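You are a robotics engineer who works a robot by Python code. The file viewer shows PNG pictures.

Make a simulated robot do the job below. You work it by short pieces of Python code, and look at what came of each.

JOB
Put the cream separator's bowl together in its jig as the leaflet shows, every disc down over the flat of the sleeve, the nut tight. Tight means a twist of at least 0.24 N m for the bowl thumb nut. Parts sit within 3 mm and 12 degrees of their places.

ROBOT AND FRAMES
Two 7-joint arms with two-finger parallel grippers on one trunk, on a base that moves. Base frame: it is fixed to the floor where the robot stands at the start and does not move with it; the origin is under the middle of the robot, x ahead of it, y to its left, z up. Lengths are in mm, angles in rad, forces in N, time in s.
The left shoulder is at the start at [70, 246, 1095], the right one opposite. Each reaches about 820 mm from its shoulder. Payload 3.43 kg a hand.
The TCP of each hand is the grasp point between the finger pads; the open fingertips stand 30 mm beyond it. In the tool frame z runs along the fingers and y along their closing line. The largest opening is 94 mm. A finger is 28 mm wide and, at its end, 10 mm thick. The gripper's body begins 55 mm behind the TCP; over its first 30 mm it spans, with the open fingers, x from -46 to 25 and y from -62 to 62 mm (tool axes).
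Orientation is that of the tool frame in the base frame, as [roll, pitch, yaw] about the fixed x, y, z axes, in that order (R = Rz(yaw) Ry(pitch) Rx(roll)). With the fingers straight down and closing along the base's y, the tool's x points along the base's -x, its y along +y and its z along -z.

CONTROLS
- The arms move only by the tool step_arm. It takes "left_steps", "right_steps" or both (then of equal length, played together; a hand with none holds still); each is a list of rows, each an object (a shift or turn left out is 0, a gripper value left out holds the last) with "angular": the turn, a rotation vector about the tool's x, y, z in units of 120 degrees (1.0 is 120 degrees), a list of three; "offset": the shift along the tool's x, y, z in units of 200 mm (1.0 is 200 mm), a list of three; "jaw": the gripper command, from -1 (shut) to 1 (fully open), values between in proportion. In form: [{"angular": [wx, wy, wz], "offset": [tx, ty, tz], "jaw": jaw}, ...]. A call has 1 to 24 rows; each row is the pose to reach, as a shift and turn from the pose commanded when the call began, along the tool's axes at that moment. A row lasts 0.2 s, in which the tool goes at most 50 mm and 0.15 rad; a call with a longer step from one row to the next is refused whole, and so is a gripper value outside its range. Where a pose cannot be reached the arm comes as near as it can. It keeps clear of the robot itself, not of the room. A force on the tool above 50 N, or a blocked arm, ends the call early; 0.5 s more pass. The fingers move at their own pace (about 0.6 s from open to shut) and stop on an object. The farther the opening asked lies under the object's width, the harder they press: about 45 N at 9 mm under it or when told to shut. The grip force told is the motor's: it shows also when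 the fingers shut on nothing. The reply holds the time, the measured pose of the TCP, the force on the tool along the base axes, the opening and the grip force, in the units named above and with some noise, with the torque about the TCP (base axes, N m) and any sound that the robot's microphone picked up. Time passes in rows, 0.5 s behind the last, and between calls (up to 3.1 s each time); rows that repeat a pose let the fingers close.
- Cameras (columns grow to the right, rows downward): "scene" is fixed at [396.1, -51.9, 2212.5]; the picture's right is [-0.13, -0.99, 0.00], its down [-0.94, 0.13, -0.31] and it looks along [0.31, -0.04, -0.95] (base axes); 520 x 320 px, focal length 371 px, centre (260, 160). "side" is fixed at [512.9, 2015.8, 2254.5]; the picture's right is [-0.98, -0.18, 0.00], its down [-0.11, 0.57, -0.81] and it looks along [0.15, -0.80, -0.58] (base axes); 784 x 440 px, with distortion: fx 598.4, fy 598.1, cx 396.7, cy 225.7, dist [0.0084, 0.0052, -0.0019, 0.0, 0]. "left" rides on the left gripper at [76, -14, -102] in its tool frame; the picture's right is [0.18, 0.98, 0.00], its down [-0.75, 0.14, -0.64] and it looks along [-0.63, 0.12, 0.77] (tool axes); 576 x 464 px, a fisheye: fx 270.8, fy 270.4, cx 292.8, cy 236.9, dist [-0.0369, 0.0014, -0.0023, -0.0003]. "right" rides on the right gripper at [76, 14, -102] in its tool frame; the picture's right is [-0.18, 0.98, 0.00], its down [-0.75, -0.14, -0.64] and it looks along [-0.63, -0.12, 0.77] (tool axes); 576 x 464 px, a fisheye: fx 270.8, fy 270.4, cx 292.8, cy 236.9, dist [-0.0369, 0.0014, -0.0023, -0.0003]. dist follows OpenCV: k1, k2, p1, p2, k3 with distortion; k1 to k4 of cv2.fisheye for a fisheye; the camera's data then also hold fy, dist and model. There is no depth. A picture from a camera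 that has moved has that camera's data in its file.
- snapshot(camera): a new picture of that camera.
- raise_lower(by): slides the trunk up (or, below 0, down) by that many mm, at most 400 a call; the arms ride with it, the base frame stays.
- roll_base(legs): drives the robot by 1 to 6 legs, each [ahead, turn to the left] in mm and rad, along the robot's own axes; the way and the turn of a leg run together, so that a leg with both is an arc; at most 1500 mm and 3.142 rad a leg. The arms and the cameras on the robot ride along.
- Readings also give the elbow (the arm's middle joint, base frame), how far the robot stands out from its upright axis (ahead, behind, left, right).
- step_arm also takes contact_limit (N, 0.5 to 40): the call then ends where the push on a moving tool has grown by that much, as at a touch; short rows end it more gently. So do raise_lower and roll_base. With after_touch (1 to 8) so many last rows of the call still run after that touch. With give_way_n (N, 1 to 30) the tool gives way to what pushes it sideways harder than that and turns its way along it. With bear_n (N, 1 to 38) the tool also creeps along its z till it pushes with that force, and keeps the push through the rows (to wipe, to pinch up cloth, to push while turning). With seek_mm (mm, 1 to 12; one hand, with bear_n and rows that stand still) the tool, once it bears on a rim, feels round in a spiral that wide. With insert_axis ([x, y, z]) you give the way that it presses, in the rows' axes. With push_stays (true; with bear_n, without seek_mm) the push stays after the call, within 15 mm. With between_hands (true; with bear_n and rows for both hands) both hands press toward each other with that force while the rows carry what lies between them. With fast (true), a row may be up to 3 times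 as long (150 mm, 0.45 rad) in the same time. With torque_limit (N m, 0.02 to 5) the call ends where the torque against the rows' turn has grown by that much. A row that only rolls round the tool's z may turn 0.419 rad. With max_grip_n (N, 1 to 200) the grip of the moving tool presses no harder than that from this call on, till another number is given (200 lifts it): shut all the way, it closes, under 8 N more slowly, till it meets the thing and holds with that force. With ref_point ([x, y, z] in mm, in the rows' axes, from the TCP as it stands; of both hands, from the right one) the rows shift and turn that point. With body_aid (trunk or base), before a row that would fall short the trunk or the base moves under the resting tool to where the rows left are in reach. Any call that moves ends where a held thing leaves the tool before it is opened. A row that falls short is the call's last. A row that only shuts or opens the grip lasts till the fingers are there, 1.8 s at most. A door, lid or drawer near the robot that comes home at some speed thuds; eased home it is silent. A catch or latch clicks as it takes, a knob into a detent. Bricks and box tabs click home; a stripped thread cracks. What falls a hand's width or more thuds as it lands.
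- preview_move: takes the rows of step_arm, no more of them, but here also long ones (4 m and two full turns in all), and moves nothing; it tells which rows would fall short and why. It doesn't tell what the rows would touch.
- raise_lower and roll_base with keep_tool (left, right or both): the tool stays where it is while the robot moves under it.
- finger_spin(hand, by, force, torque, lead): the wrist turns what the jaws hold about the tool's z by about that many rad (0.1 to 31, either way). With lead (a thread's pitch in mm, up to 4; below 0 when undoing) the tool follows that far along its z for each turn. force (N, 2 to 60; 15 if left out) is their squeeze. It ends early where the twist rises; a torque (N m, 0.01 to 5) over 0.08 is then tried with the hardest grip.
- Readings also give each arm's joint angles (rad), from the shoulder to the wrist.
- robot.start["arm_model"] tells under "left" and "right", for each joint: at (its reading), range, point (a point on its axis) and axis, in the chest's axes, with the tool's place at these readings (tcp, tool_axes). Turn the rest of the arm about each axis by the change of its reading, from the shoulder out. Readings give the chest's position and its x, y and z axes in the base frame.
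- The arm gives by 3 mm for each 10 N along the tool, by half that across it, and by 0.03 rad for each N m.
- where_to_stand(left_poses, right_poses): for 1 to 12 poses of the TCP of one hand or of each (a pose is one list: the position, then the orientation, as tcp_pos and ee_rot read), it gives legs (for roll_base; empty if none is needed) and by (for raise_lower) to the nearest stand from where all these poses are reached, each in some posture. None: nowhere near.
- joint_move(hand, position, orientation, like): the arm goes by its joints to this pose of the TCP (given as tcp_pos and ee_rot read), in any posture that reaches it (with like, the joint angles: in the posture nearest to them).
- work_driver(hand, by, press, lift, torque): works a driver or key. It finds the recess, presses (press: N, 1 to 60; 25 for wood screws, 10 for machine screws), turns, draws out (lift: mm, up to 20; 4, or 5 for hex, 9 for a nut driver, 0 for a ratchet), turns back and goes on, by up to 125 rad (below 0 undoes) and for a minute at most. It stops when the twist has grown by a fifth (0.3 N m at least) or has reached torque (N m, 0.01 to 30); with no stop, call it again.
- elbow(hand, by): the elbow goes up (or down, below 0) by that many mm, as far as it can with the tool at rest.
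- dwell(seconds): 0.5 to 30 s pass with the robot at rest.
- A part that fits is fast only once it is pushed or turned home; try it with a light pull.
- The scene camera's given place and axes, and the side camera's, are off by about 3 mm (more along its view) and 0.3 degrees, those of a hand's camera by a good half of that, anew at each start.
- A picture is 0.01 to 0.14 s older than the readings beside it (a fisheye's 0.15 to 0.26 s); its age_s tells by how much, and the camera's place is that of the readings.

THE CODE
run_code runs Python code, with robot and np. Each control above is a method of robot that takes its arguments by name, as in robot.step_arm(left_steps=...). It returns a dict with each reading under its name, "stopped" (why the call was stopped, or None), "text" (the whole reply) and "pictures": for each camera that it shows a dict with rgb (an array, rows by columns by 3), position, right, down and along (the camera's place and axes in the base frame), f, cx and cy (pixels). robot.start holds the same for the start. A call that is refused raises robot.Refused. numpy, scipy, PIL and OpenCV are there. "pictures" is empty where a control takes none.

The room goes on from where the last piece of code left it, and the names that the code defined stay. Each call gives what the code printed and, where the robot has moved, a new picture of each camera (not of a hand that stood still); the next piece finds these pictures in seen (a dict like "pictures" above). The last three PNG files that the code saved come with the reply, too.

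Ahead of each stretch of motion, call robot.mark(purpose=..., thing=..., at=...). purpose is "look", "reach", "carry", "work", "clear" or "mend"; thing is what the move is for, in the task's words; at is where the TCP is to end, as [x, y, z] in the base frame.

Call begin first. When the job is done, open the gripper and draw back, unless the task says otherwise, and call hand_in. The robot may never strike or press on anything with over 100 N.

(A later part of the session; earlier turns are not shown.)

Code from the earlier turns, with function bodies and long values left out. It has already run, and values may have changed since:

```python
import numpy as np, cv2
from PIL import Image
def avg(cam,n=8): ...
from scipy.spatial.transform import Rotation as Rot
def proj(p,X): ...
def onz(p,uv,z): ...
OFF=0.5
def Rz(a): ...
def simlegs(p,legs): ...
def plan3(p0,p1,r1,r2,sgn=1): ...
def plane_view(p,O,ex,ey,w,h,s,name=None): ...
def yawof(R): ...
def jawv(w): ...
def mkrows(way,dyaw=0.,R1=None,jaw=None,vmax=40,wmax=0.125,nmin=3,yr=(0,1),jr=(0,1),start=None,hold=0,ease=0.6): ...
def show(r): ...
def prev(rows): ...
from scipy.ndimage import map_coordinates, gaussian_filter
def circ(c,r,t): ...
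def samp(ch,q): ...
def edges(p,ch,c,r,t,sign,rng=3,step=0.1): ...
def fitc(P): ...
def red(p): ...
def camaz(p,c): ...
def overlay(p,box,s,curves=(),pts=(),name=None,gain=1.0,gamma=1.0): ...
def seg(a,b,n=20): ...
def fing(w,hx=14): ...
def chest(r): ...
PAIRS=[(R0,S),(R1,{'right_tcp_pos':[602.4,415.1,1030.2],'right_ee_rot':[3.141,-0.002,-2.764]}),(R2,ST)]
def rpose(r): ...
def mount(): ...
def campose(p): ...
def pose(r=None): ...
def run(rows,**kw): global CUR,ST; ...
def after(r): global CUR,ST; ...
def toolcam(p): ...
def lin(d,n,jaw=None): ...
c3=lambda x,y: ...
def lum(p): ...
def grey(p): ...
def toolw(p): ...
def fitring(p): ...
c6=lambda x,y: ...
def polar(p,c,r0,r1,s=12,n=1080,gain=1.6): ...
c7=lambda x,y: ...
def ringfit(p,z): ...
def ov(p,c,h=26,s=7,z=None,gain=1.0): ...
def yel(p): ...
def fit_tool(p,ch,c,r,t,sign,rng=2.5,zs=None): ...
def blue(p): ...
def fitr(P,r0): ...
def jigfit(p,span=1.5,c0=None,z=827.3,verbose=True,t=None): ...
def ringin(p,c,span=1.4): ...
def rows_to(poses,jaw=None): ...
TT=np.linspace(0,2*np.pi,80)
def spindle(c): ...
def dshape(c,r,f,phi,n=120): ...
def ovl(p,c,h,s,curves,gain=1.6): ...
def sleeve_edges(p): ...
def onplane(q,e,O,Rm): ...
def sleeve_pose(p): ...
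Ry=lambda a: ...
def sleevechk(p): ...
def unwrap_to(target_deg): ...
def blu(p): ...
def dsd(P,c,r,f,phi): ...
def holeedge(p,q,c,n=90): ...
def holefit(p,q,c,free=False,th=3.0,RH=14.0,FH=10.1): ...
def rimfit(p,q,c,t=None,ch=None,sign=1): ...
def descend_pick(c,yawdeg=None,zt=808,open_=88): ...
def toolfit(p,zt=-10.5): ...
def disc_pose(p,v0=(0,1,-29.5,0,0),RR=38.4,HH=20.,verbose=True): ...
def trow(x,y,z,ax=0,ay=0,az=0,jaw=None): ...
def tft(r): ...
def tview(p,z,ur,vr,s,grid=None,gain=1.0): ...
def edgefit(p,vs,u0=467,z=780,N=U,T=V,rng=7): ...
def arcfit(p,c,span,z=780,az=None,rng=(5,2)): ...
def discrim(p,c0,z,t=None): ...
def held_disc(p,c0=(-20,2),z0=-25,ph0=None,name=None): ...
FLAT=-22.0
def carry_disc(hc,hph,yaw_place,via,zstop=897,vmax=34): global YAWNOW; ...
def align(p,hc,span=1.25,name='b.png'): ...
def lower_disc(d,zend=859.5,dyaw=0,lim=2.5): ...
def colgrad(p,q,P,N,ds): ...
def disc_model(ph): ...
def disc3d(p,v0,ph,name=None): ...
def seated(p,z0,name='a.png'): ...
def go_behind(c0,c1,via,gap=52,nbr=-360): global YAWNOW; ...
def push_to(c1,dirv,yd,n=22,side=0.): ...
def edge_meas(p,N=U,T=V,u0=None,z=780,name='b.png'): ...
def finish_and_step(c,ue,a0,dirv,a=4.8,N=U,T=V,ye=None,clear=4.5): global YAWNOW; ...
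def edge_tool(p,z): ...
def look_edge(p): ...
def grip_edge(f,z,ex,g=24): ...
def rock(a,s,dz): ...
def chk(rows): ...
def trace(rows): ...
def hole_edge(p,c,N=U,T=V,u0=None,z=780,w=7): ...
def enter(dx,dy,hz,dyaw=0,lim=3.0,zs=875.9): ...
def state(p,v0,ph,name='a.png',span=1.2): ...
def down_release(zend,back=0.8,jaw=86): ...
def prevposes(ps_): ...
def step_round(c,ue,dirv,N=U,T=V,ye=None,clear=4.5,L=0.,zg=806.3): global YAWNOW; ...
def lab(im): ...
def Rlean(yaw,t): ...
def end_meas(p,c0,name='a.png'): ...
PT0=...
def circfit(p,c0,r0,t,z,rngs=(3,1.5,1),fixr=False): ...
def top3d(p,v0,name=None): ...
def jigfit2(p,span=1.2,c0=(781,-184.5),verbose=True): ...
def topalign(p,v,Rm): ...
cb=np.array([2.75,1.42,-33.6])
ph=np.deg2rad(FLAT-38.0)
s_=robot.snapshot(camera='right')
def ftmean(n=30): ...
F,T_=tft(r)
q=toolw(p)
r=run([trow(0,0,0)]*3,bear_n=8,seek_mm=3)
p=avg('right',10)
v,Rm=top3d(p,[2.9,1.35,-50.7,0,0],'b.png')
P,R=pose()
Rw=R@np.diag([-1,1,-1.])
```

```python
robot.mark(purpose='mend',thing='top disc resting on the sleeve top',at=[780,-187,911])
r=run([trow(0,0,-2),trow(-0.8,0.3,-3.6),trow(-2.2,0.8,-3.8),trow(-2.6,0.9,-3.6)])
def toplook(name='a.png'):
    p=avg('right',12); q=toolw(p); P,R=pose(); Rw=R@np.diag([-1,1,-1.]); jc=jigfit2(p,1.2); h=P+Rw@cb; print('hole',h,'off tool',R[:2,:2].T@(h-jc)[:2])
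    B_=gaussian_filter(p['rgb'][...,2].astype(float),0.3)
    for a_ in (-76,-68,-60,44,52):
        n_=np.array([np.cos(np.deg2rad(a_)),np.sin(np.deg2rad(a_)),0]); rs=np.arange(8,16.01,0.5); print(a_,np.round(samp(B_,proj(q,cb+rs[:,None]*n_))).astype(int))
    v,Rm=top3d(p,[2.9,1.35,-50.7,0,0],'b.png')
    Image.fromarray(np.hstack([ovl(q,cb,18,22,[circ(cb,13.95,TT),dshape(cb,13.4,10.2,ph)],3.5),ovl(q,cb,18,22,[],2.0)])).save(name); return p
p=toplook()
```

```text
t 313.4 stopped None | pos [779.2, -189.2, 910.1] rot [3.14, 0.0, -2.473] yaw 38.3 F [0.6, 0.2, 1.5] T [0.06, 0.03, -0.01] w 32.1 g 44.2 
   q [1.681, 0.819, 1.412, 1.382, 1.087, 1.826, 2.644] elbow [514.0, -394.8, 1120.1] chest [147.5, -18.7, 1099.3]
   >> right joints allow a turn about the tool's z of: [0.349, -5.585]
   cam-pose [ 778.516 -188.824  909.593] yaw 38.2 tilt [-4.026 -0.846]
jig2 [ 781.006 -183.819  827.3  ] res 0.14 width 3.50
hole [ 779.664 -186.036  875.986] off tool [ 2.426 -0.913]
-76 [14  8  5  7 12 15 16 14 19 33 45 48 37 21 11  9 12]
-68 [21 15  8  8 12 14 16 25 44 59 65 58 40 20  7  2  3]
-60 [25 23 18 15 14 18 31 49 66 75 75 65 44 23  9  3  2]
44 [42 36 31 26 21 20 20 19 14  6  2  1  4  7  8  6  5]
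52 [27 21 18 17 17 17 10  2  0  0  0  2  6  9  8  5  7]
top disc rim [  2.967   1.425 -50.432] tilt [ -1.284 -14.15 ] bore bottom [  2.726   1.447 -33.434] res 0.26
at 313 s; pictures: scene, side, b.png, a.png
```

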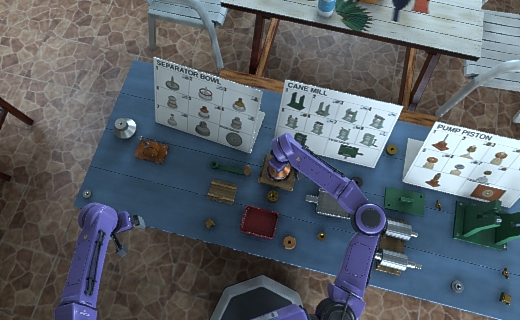

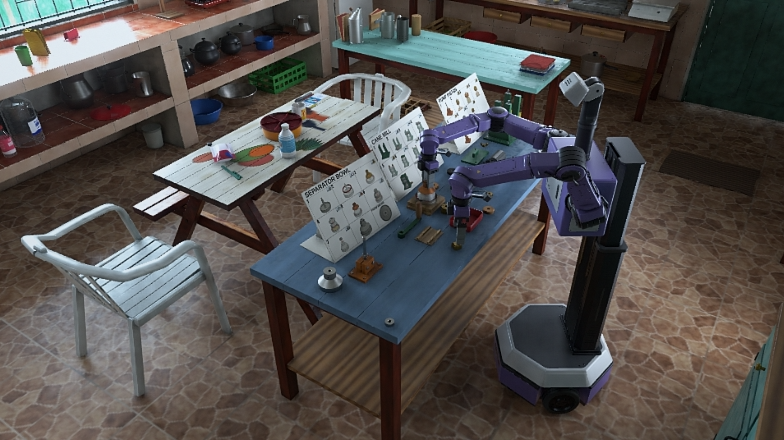

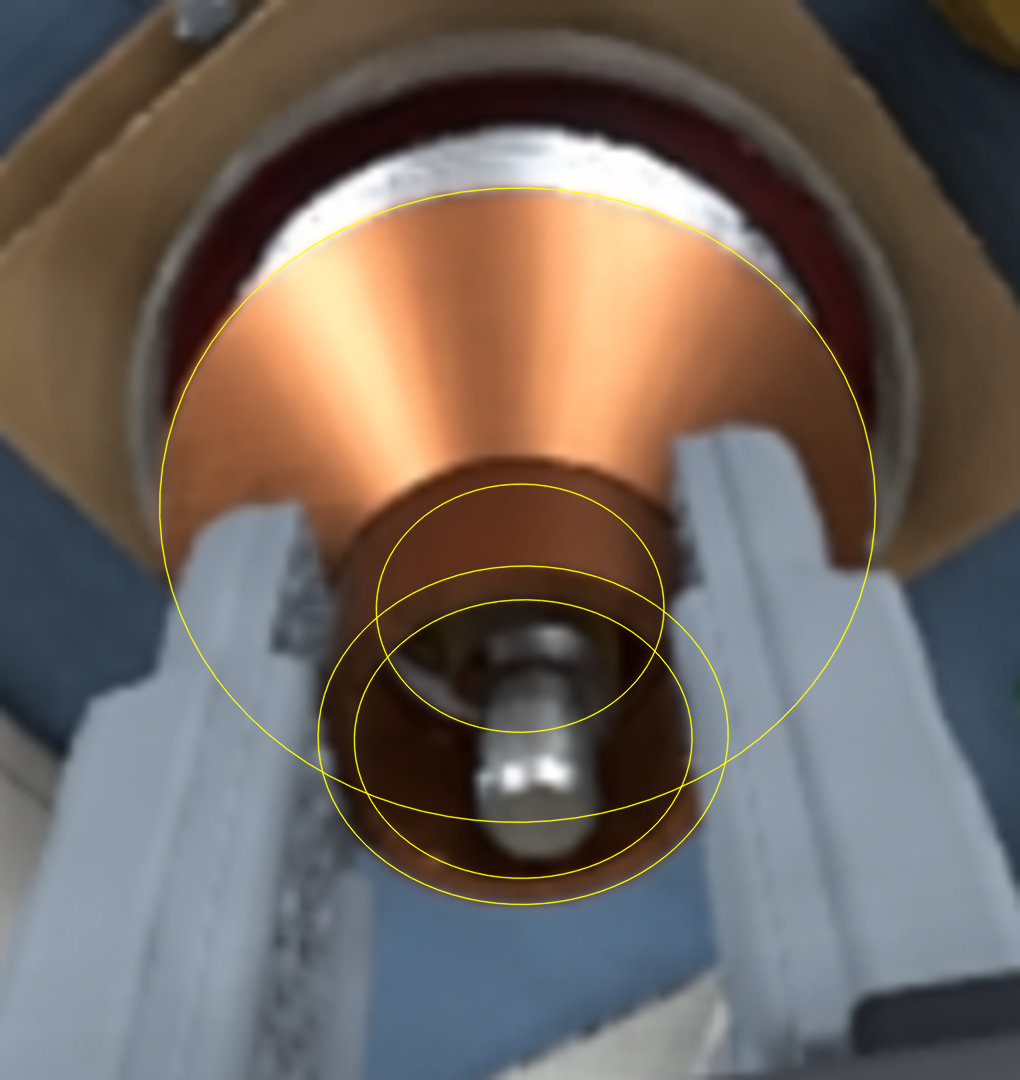

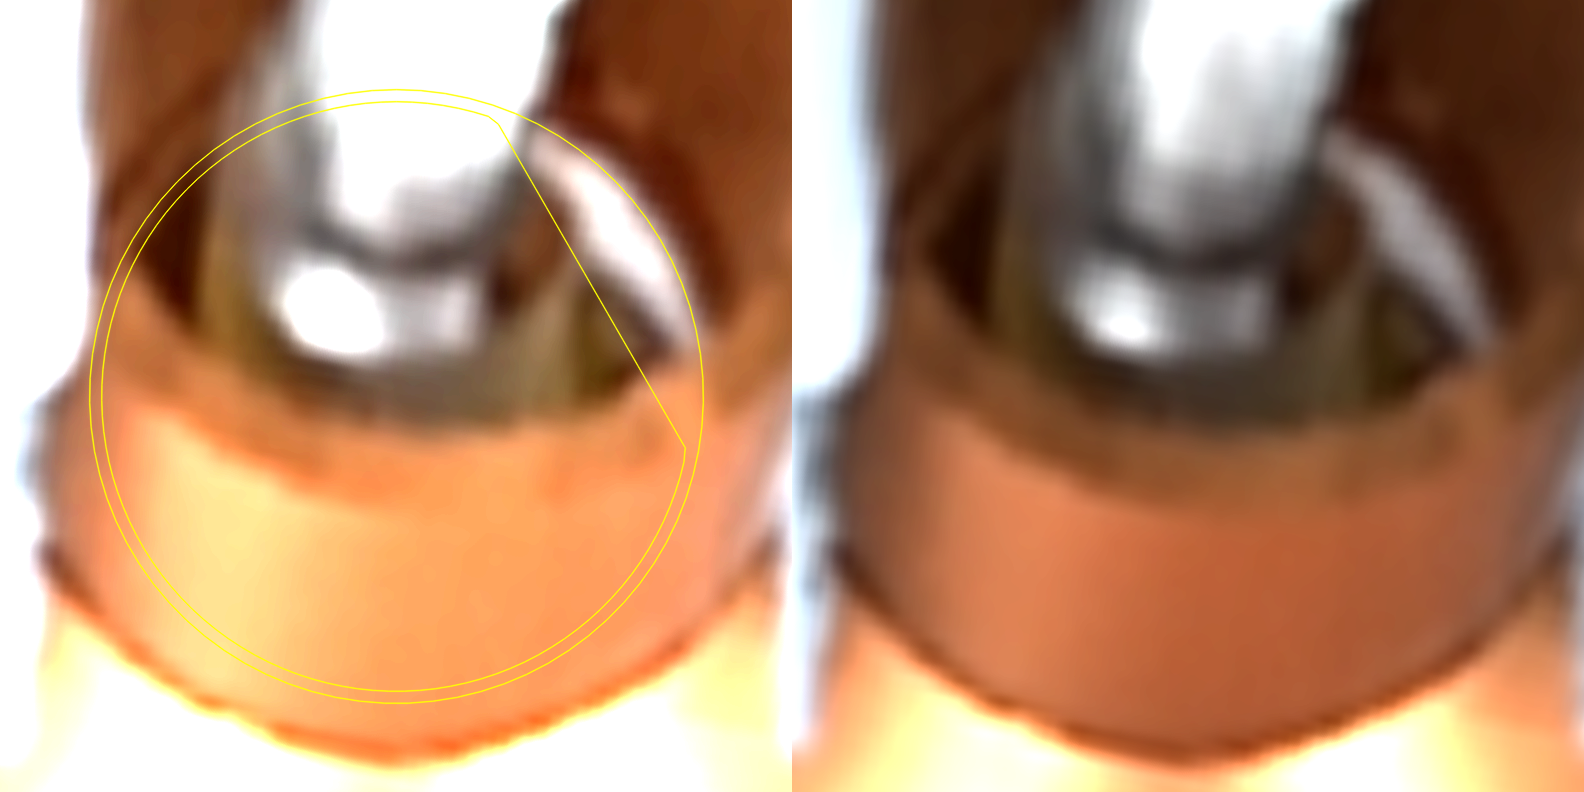

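```python
P,R=pose(); Rw=R@np.diag([-1,1,-1.]); C=P+Rw@cb; ex=R[:,0]*[1,1,0]; ey=R[:,1]*[1,1,0]
def rk(a,sx,sy,dz):
    Q=Rot.from_rotvec(-a*R[:,1]).as_matrix(); return (C+Q@(P-C)+ex*sx+ey*sy+[0,0,dz],Q@R)
ps_=[rk(0.03,0,0.2,0.9),rk(0.08,0,0.5,0.6),rk(0.08,0,0.7,-0.6),rk(0.08,-1.0,0.8,-1.2),rk(0.08,-2.3,0.9,-1.3),rk(0.08,-3.2,1.0,-1.5),rk(0.08,-3.3,1.0,-2.6)]+[rk(0.08,-3.0,0.9,-4.0)]*4
r=run(rows_to(ps_))
F,T_=tft(r); print('tool F',F,'T',T_)
if F[2]<-3:
    zc=0.0336; x=(zc*F[0]-T_[1])/F[2]; y=(T_[0]+zc*F[1])/F[2]; print('contact in tool x,y mm',x*1000,y*1000)
p=toplook()
```

```text
t 315.7 stopped None | pos [776.7, -189.1, 908.7] rot [3.141, 0.075, -2.475] yaw 38.2 F [-5.9, -3.7, 7.9] T [-0.03, 0.13, 0.0] w 32.1 g 44.0 
   q [1.655, 0.874, 1.45, 1.45, 1.093, 1.742, 2.702] elbow [504.0, -409.4, 1115.1] chest [144.7, -19.3, 1098.4]
   >> right joints allow a turn about the tool's z of: [0.349, -5.76]
   cam-pose [ 777.306 -189.15   909.592] yaw 38.3 tilt [55.563 46.769]
tool F [ 6.332  0.771 -8.38 ] T [-0.057  0.121  0.004]
contact in tool x,y mm -10.994340422498304 3.6937985382615066
jig2 [ 782.113 -183.782  827.3  ] res 0.13 width 3.50
hole [ 780.445 -184.765  876.284] off tool [1.913 0.262]
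-76 [16 16 16  9  2  0  2 11 22 33 42 45 36 21 10  6  9]
-68 [15 15 15 12  6  4 15 34 51 60 61 54 38 19  8  3  4]
-60 [13 13 14 14 14 14 22 40 57 66 66 56 37 19  8  3  2]
44 [22 20 19 18 12  7  2  0  0  0  1  3  6  6  4  3  4]
52 [15 17 12  5  0  0  1  1  0  0  3  7  7  6  6  4  6]
top disc rim [  3.      1.483 -50.598] tilt [  1.699 -14.07 ] bore bottom [  2.761   1.454 -33.6  ] res 0.17
at 316 s; pictures: scene, right, side, b.png, a.png
```

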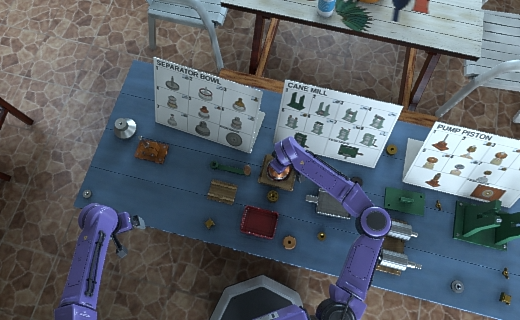

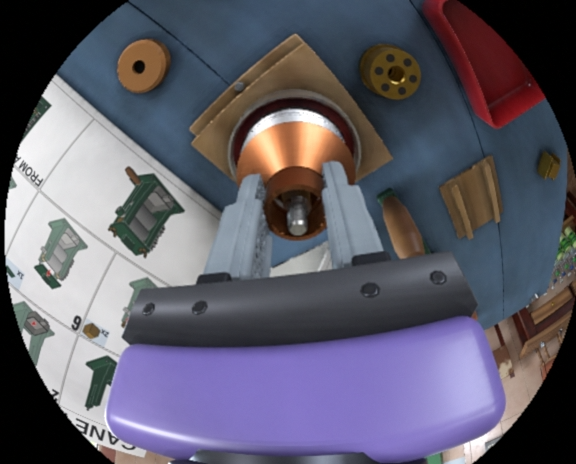

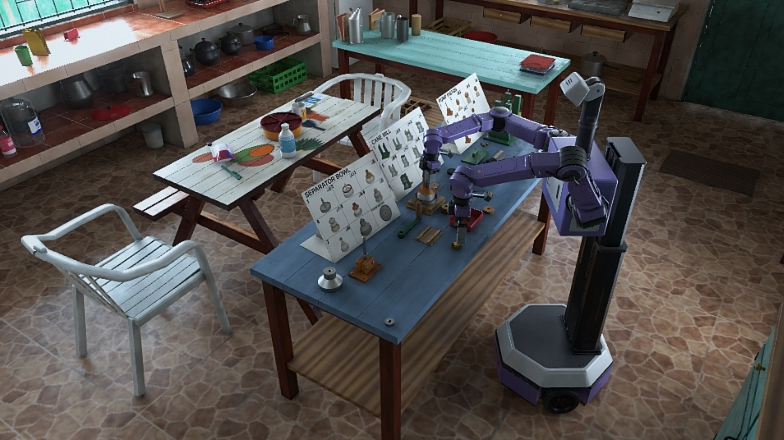

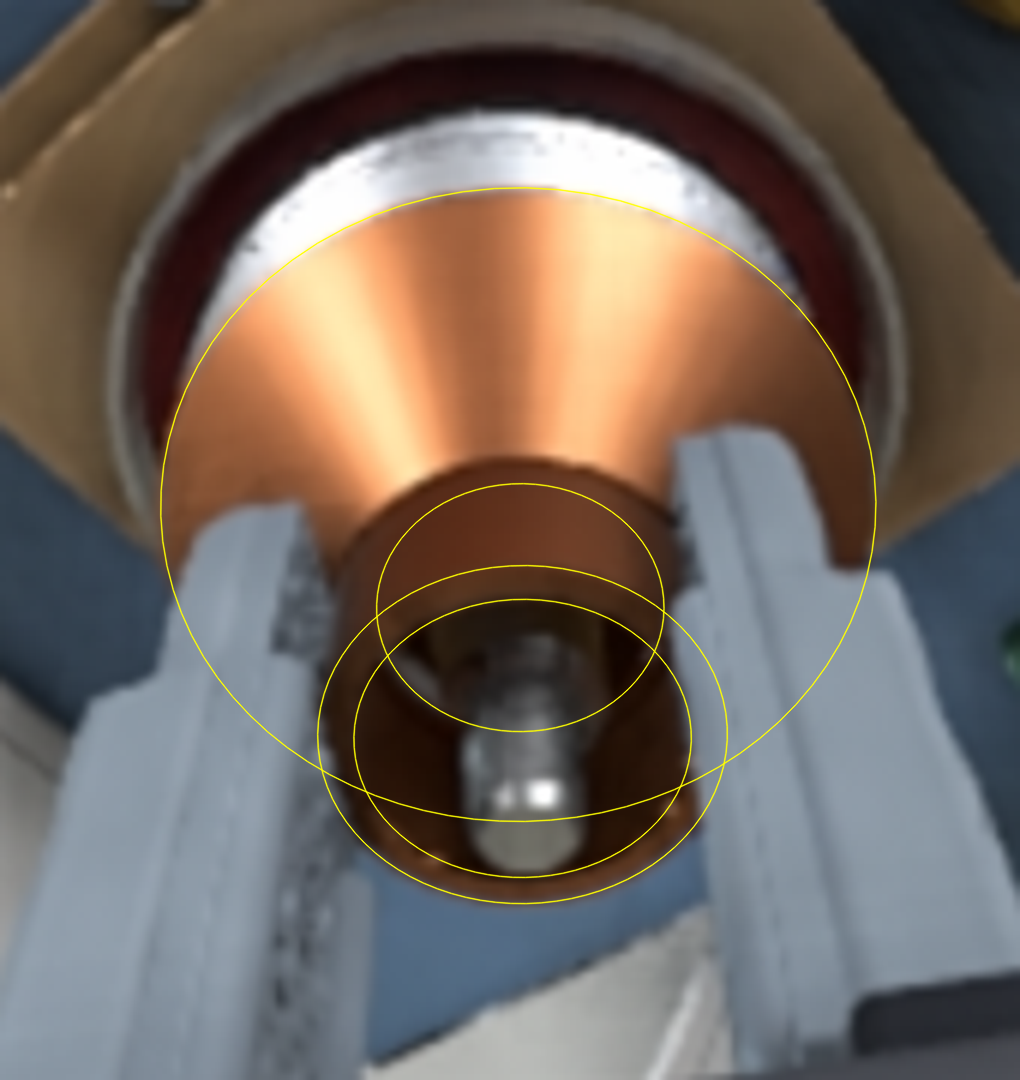

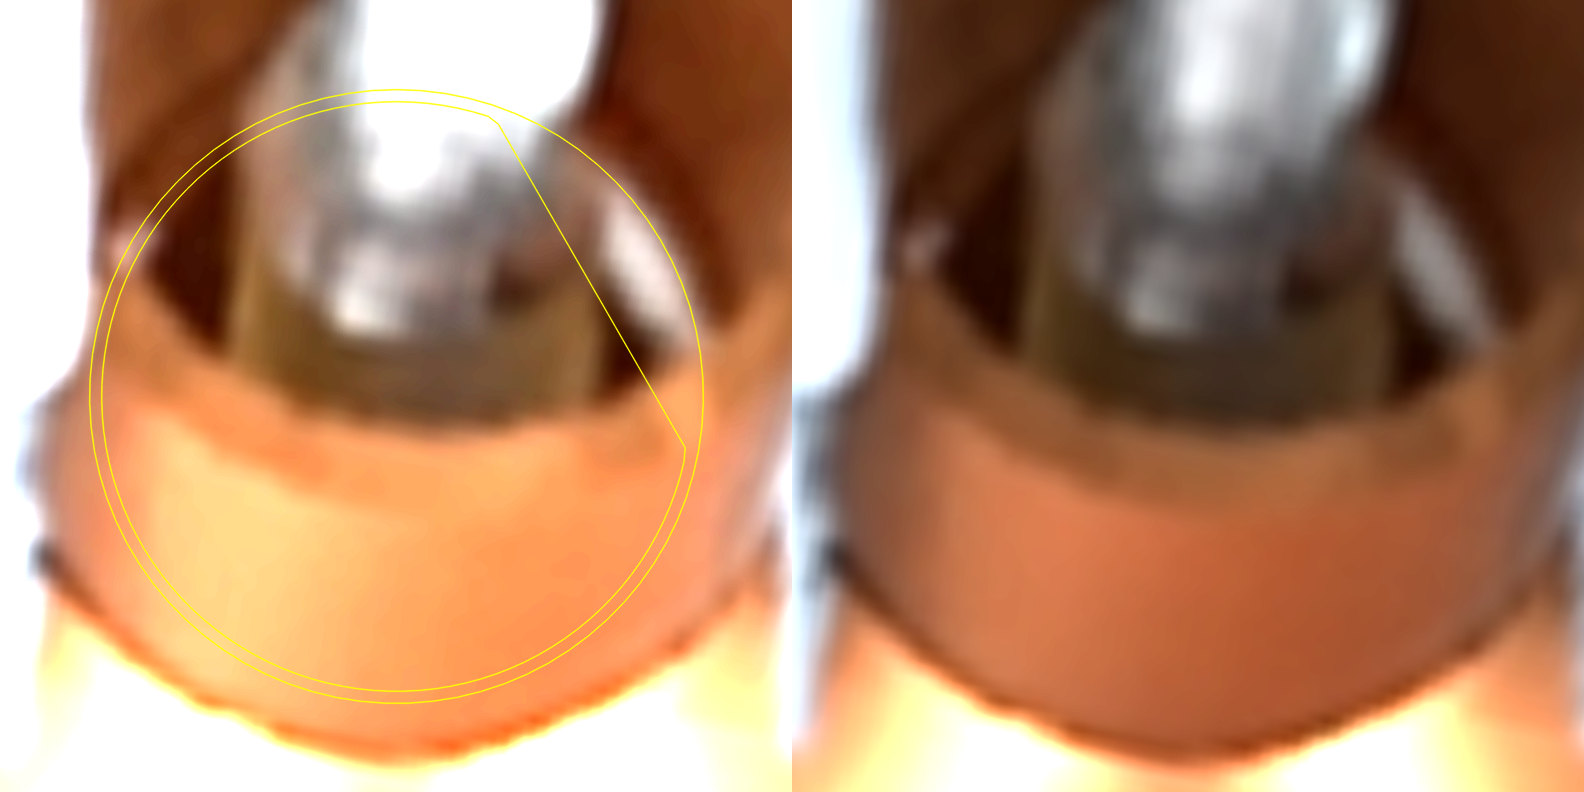

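```python
P,R=pose()
r=run(rows_to([(P-ex*sx+[0,0,dz],R) for sx,dz in ((0,1.6),(0.3,2.4),(1.0,2.4),(1.7,2.2),(1.9,1.2),(1.7,0),(1.3,-1.2),(1.3,-1.2),(1.3,-1.2))]))
F,T_=tft(r); print('tool F',F,'T',T_)
if F[2]<-3:
    zc=0.0336; x=(zc*F[0]-T_[1])/F[2]; y=(T_[0]+zc*F[1])/F[2]; print('contact in tool x,y mm',x*1000,y*1000)
p=toplook()
```

```text
t 317.6 stopped None | pos [776.9, -188.8, 908.7] rot [3.141, 0.073, -2.475] yaw 38.2 F [-8.5, -3.6, 8.9] T [-0.06, 0.15, 0.0] w 32.1 g 43.5 
   q [1.655, 0.871, 1.449, 1.443, 1.094, 1.744, 2.698] elbow [504.0, -405.9, 1114.1] chest [145.0, -20.1, 1097.6]
   >> right joints allow a turn about the tool's z of: [0.349, -5.76]
   cam-pose [ 777.42  -188.848  909.651] yaw 38.3 tilt [53.849 46.412]
tool F [ 8.246  2.474 -9.502] T [-0.046  0.155  0.004]
contact in tool x,y mm -12.860231792284372 -3.9284890347881802
jig2 [ 781.98  -183.952  827.3  ] res 0.18 width 3.70
hole [ 780.5   -184.474  876.335] off tool [1.481 0.508]
-76 [20 20 17 11  3  0  3 13 25 35 44 47 36 21 10  7 11]
-68 [22 21 21 21 17 12 17 33 49 60 62 54 38 21  9  4  3]
-60 [20 20 20 20 21 24 31 43 58 67 66 57 39 21  9  4  1]
44 [21 21 22 20 12  5  0  0  0  0  3  6  7  5  4  3  4]
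52 [19 21 15  5  0  0  0  0  0  0  4  9  9  8  6  4  6]
top disc rim [  3.006   1.46  -50.592] tilt [  1.426 -15.155] bore bottom [  2.748   1.435 -33.594] res 0.20
at 318 s; pictures: scene, side, b.png, a.png
```

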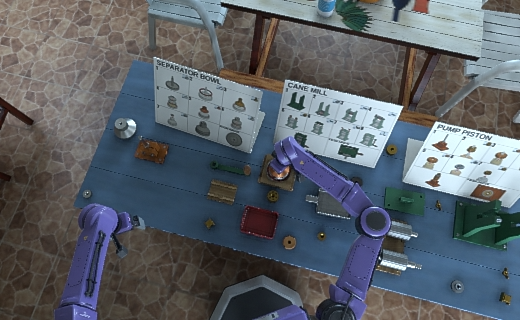

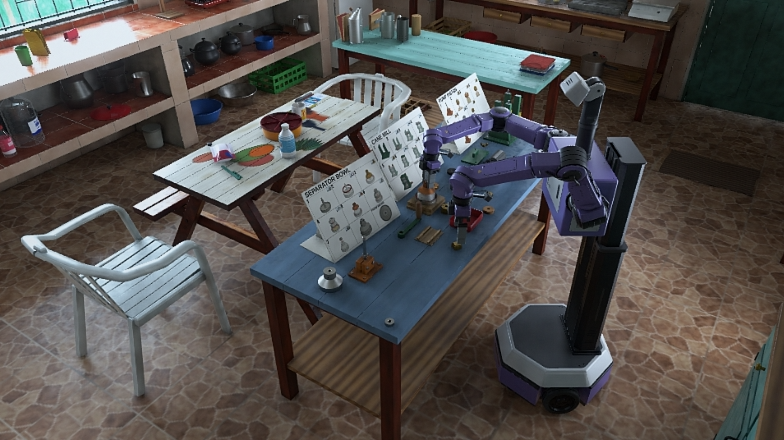

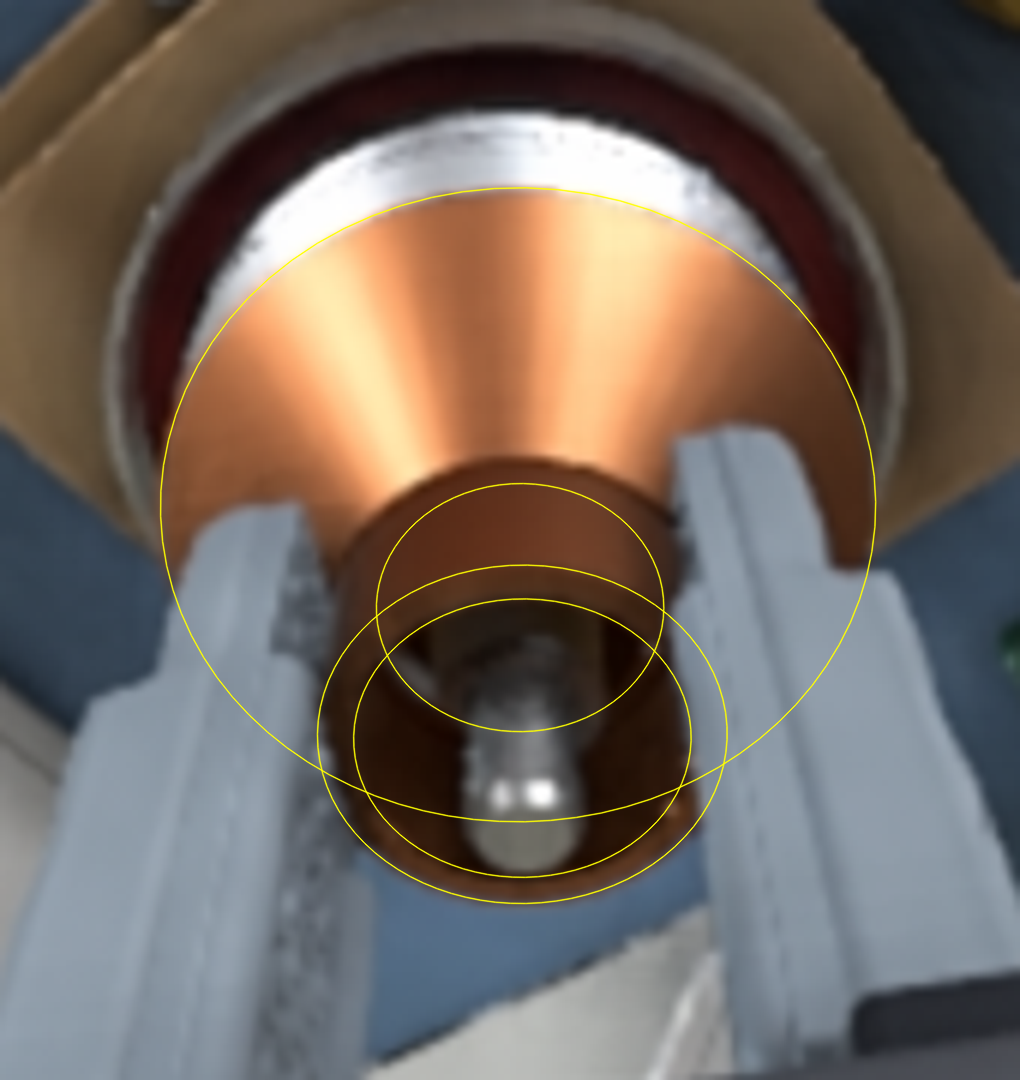

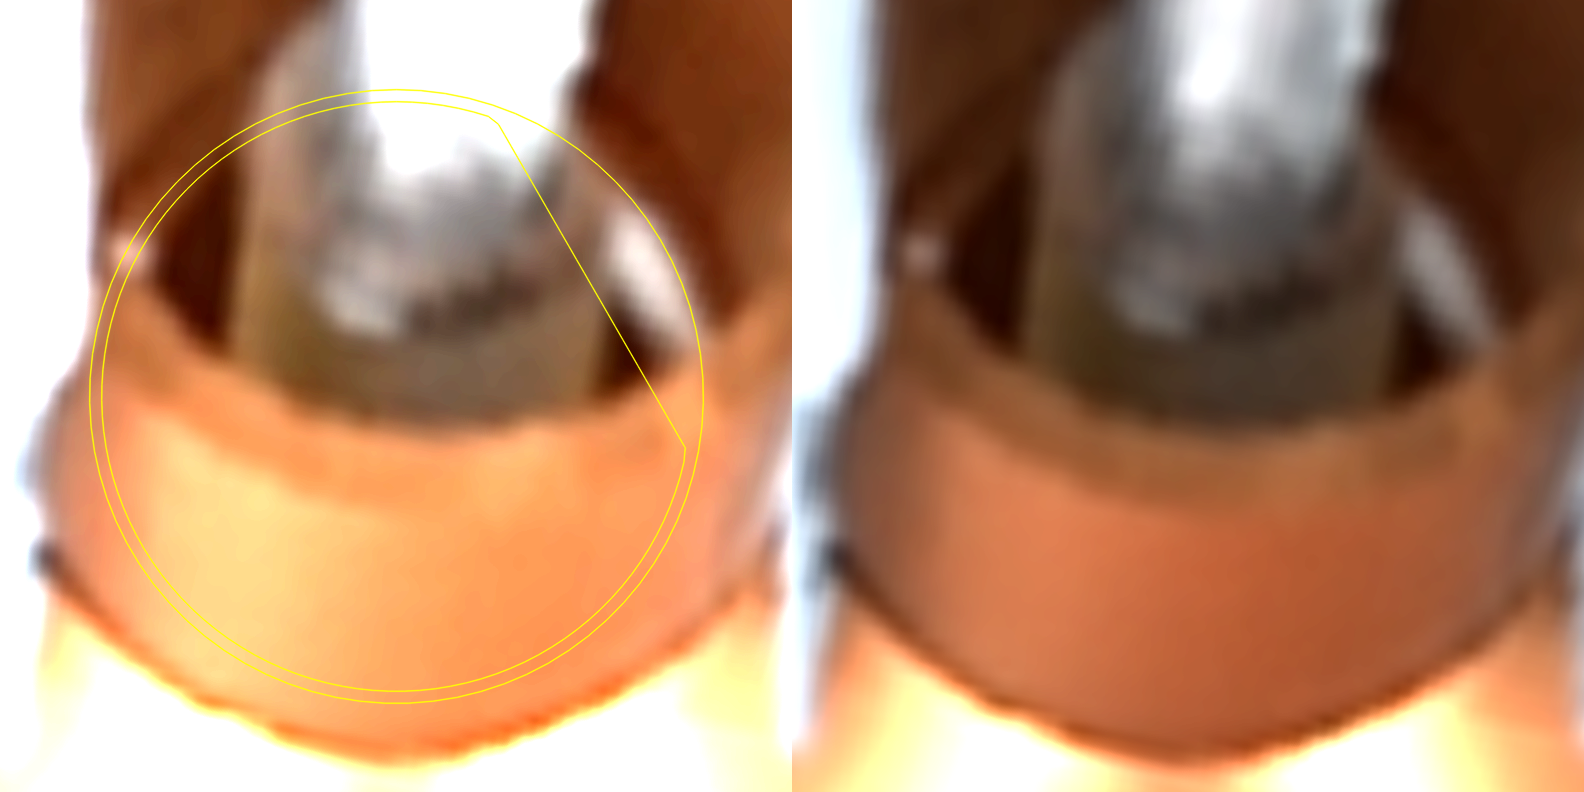

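```python
pa=dict(PT0); pa['rgb']=((PT0['rgb'].astype(float)*8+PAIRS[91][0]['rgb'])/9).astype(np.uint8)
c0_=np.array([388.07,-755.67,780.])
x0,y0,S_=128,80,40
R_=pa['rgb'][y0:y0+22,x0:x0+18].astype(float)
print(np.round(R_[4:20,5:15,0]).astype(int))
# synthetic dark lens for several flats
def lens(p,c,phi,x0,y0,w,h,ss=6):
    xs=x0+(np.arange(w*ss)+0.5)/ss; ys=y0+(np.arange(h*ss)+0.5)/ss; X,Y=np.meshgrid(xs-0.5+OFF,ys-0.5+OFF); px=np.c_[X.ravel(),Y.ravel()]
    ok=np.ones(len(px),bool)
    for z,r_ in ((820,14.3),(800,13.95),(797,13.95)):
        Q=onz(p,px,z+c[2]-780)-c; ok&=np.hypot(Q[:,0],Q[:,1])<r_
        if phi is not None and z<810: ok&=Q[:,0]*np.cos(phi)+Q[:,1]*np.sin(phi)<10.6
    return ok.reshape(h*ss,w*ss).astype(float)
def score(p,c,phi,x0,y0,w,h):
    obs=p['rgb'][y0:y0+h,x0:x0+w,0].astype(float); ss=6
    def f(v):
        m=gaussian_filter(lens(p,c+[v[0],v[1],v[2]],phi,x0,y0,w,h),v[3]*ss).reshape(h,ss,w,ss).mean((1,3))
        yy,xx=np.mgrid[0:h,0:w]; A=np.c_[m.ravel(),(1-m).ravel(),((1-m)*xx).ravel(),((1-m)*yy).ravel()]
        k=msk.ravel(); co=np.linalg.lstsq(A[k],obs.ravel()[k],rcond=None)[0]; return (A@co-obs.ravel())[k]
    m0=gaussian_filter(lens(p,c,None,x0,y0,w,h),ss).reshape(h,ss,w,ss).mean((1,3)); msk=m0>0.12
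    from scipy.optimize import minimize
    s=minimize(lambda v:np.sqrt(np.mean(f(v)**2)),[0,0,0,0.7],method='Nelder-Mead',options={'xatol':0.03,'fatol':0.01,'maxfev':160,'initial_simplex':np.array([0,0,0,0.7])+np.vstack([np.zeros(4),np.diag([.4,.4,.5,.2])])})
    return s.fun,s.x
for ph_ in (None,170,180,190,200,210,220):
    print(ph_,score(pa,c0_,None if ph_ is None else np.deg2rad(ph_),131,76,18,24))
```

```text
[[ 39  37  22   9   6   5   6   8   9  27]
 [ 42  36  18   7   5   5   6   7   8  13]
 [ 45  35  15   6   5   5   5   6   8  10]
 [ 45  34  15   6   4   4   5   6   6   9]
 [ 46  35  16   6   4   4   5   6   7   8]
 [ 48  39  19   7   3   4   5   6   7   8]
 [ 51  45  24   8   5   4   4   5   6   7]
 [ 54  51  34  14   5   4   4   5   6   8]
 [ 54  54  45  23   8   4   5   3   5   8]
 [ 59  57  54  36  15   6   4   4   6   9]
 [ 64  59  59  48  27  12   7   5   6  13]
 [ 69  66  64  56  44  30  18  10   9  31]
 [ 73  72  67  59  54  50  39  28  26  61]
 [ 76  75  70  65  58  57  54  49  58  91]
 [ 80  78  74  72  66  63  60  62  86 110]
 [ 82  78  74  72  68  66  71  84 105 112]]
None (np.float64(6.451457358820315), array([ 0.202,  0.001, -0.151,  0.869]))
170 (np.float64(6.451457358820315), array([ 0.202,  0.001, -0.151,  0.869]))
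180 (np.float64(6.438260673931149), array([ 0.07 ,  0.083, -0.074,  0.829]))
190 (np.float64(6.8466910366661855), array([ 0.058,  0.008, -0.193,  0.844]))
200 (np.float64(8.289779448606009), array([-0.005,  0.025, -0.026,  0.837]))
210 (np.float64(9.529780645419304), array([ 0.033,  0.027, -0.044,  0.833]))
220 (np.float64(10.4030936623856), array([0.035, 0.074, 0.113, 0.801]))
at 318 s; pictures: none, as the robot has not moved
```

```python
robot.mark(purpose='mend',thing='top disc turned to the sleeve flat',at=[783,-183,913])
P,R=pose(); cbt=np.array([-2.75,0.15,33.6]); C=P+R@cbt; ex=R[:,0]*[1,1,0]; ex/=np.linalg.norm(ex); y0_=-321.7
def bp(Cc,yaw,t): Rg=Rlean(yaw,t); return (Cc-Rg@cbt,Rg)
t0=0.073; seq=[bp(C+ex*2.5+[0,0,2],y0_,t0),bp(C+ex*3.5+[0,0,5],y0_,t0),bp(C+ex*3+[0,0,8.5],y0_,t0*0.7)]
n=19; tt=np.arange(1,n+1)/n; tt=0.65*tt+0.35*(3*tt*tt-2*tt**3)
for g in tt: seq.append(bp(C+ex*2.0+[0,0,9.5],y0_+128*g,t0*0.7*(1-g)-0.08*g))
rows=rows_to(seq); assert chk(rows); rr=prev(rows)
if 'every row' in rr['text']:
    r=run(rows,max_grip_n=30); YAWNOW=y0_+128; ph=np.deg2rad(FLAT-YAWNOW)
    p=toplook()
```

```text
22 rows, max step 3.8 mm 0.138 rad
22 rows: every row is in reach
t 322.6 stopped None | pos [781.1, -186.0, 914.0] rot [-3.133, -0.085, -0.243] yaw 166.1 F [-0.1, -0.2, 0.2] T [0.01, 0.02, -0.02] w 32.6 g 27.9 
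   q [1.829, 0.817, 1.215, 1.45, 1.201, 1.649, 0.538] elbow [509.6, -395.4, 1144.8] chest [148.1, -20.1, 1099.4]
   >> right joints allow a turn about the tool's z of: [3.142, -3.491]
   cam-pose [ 781.501 -185.54   913.305] yaw 166.2 tilt [ 85.758 -12.416]
jig2 [ 784.229 -185.63   827.3  ] res 0.13 width 2.60
hole [ 781.384 -186.681  879.582] off tool [-2.502  1.699]
-76 [12 10  9  9  8 11 20 34 45 50 51 47 41 32 20 13 14]
-68 [22 20 16 14 15 24 41 56 64 64 61 52 38 23 13  8  8]
-60 [38 40 39 33 22 20 37 57 70 75 74 64 44 26 14  8  4]
44 [ 96 161 214 237 241 244 248 251 253 254 255 228 159  78  25   9   9]
52 [ 62 130 196 236 248 249 251 253 254 254 254 231 167  92  36  13  12]
top disc rim [  3.082   1.542 -50.312] tilt [ -5.767 -17.23 ] bore bottom [  2.789   1.64  -33.315] res 0.19
at 323 s; pictures: scene, right, side, b.png, a.png
```

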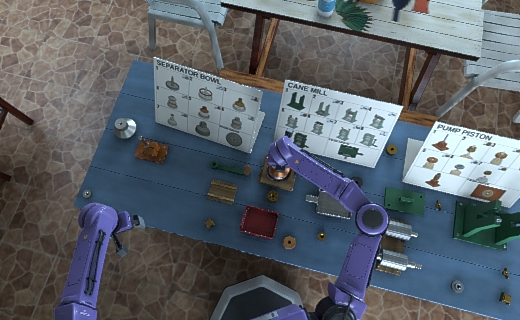

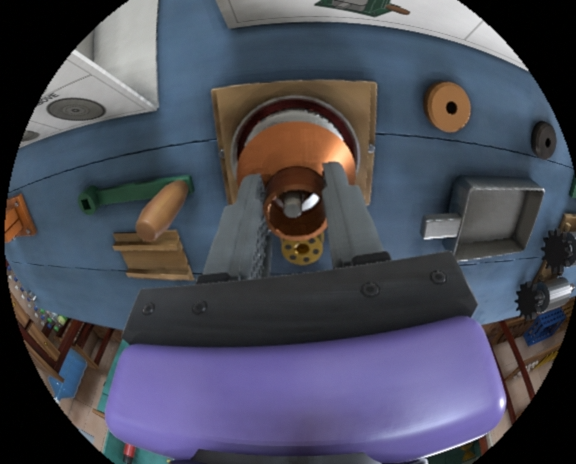

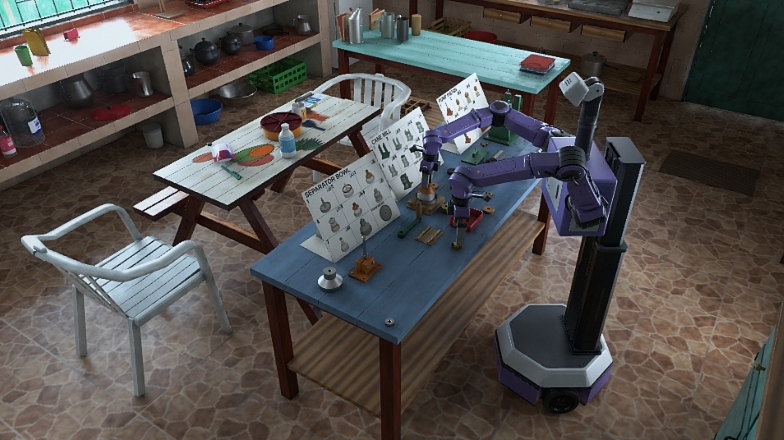

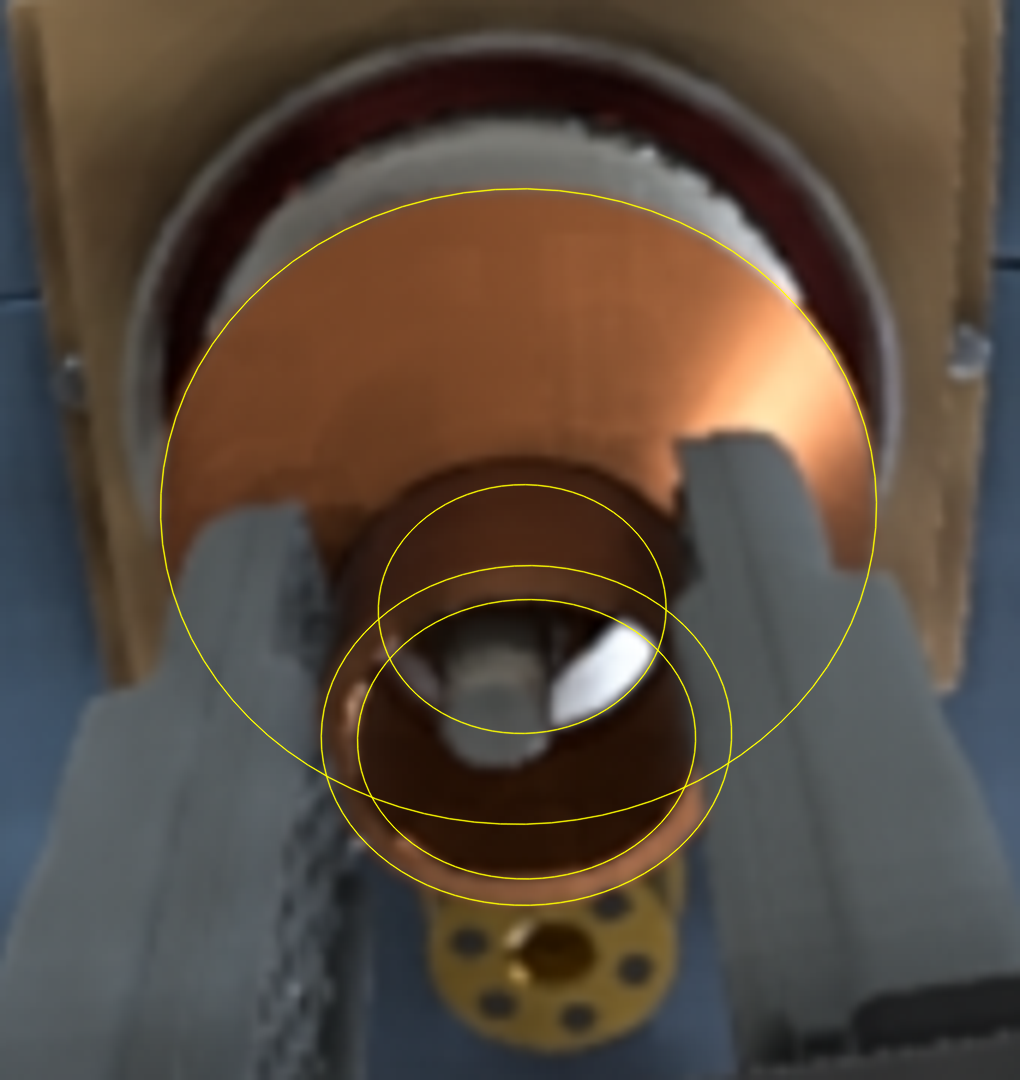

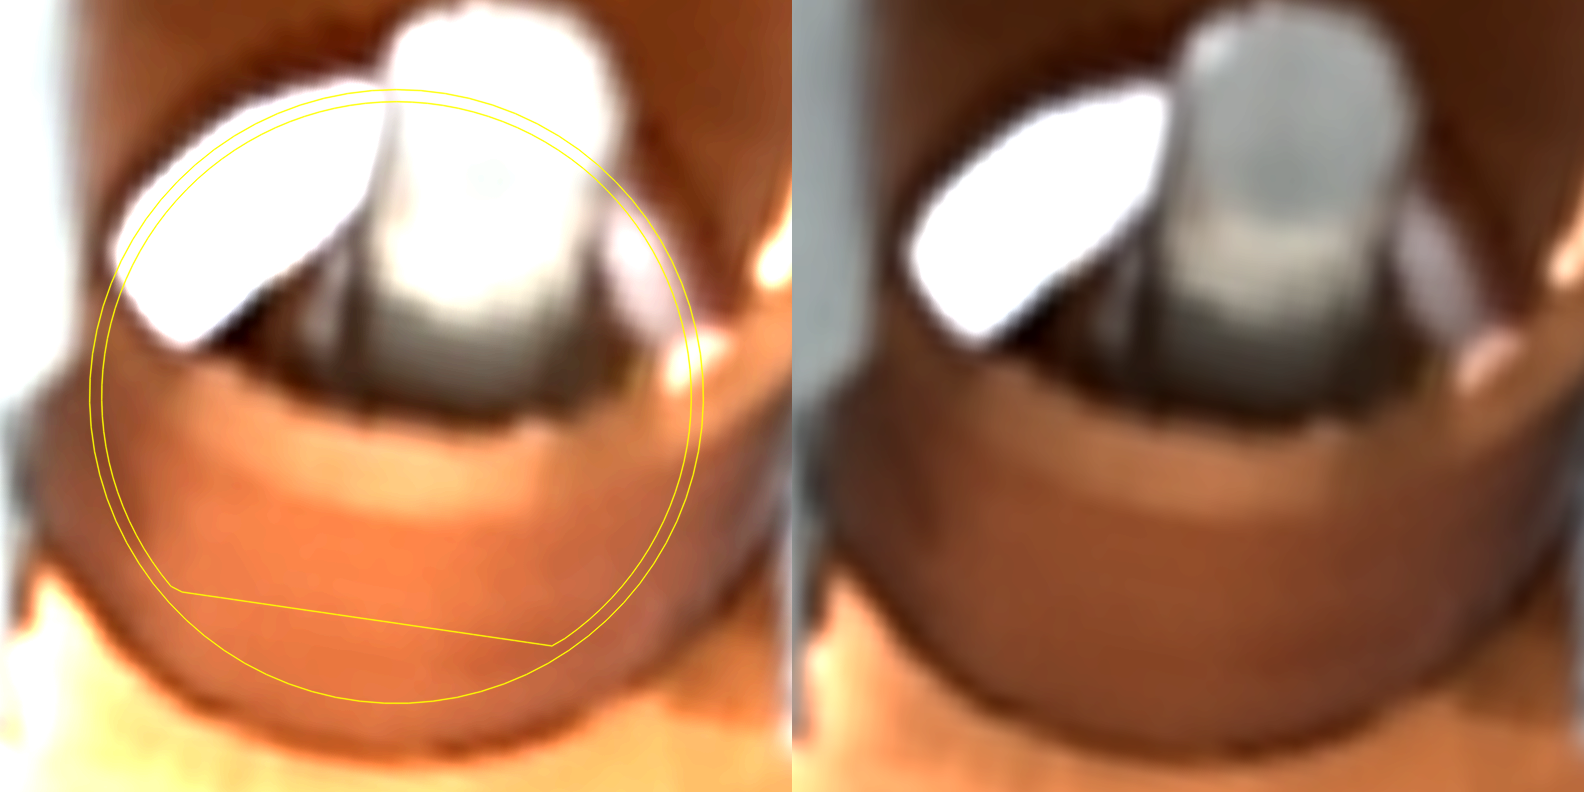

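```python
P,R=pose(); ex=R[:,0]*[1,1,0]; ex/=np.linalg.norm(ex); ey=R[:,1]*[1,1,0]
seq=[(1.0,-1.5,-0.5),(1.6,-2.2,-1.8),(1.8,-2.2,-3.4),(3.2,-2.2,-3.9),(4.6,-2.2,-4.1),(5.3,-2.2,-4.5)]+[(5.3,-2.2,-5.8)]*3
r=run(rows_to([(P+ex*a+ey*b+[0,0,c_],R) for a,b,c_ in seq]))
def feel(r):
    F,T_=tft(r); P,R=pose(); print('   tool F',F,'T',T_,'bore z %.1f'%((P+R@cbt)[2]*0.5+(np.array(r['right_tcp_pos'])+R@cbt)[2]*0.5))
    if F[2]<-3: zc=0.0336; print('   contact x,y mm %.1f %.1f'%((zc*F[0]-T_[1])/F[2]*1000,(T_[0]+zc*F[1])/F[2]*1000))
    return F
F=feel(r); p=toplook()
```

```text
t 324.4 stopped None | pos [787.1, -185.1, 910.1] rot [-3.136, -0.081, -0.244] yaw 166.0 F [-4.3, 0.7, 4.6] T [0.0, 0.15, 0.01] w 32.6 g 28.2 
   q [1.813, 0.798, 1.215, 1.414, 1.21, 1.642, 0.522] elbow [512.4, -389.4, 1142.1] chest [146.9, -19.2, 1098.7]
   >> right joints allow a turn about the tool's z of: [2.618, -3.491]
   cam-pose [ 786.324 -185.654  908.745] yaw 166.2 tilt [ 82.503 -11.152]
   tool F [-3.947  0.301 -4.947] T [-0.035 -0.146 -0.012] bore z 875.7
   contact x,y mm -2.7 5.0
jig2 [ 784.243 -186.692  827.3  ] res 0.09 width 2.70
hole [ 786.097 -186.754  875.022] off tool [ 1.809 -0.38 ]
-76 [21 19 10  5  4  3  2  1  0  0  4 12 20 23 20 17 15]
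-68 [ 8 10  9  5  3  2  2  2  0  0  2  6  7  7  7  6  6]
-60 [5 4 5 5 4 4 4 4 4 4 1 0 3 5 5 3 1]
44 [13 14 14 17 24 26 20  9  2  0  0  0  1  4  4  2  2]
52 [17 21 24 25 19  7  1  0  0  0  0  1  6  8  7  3  4]
top disc rim [  2.248   1.778 -49.919] tilt [ 0.823 -3.852] bore bottom [  2.183   1.764 -32.919] res 0.23
at 324 s; pictures: scene, right, side, b.png, a.png
```

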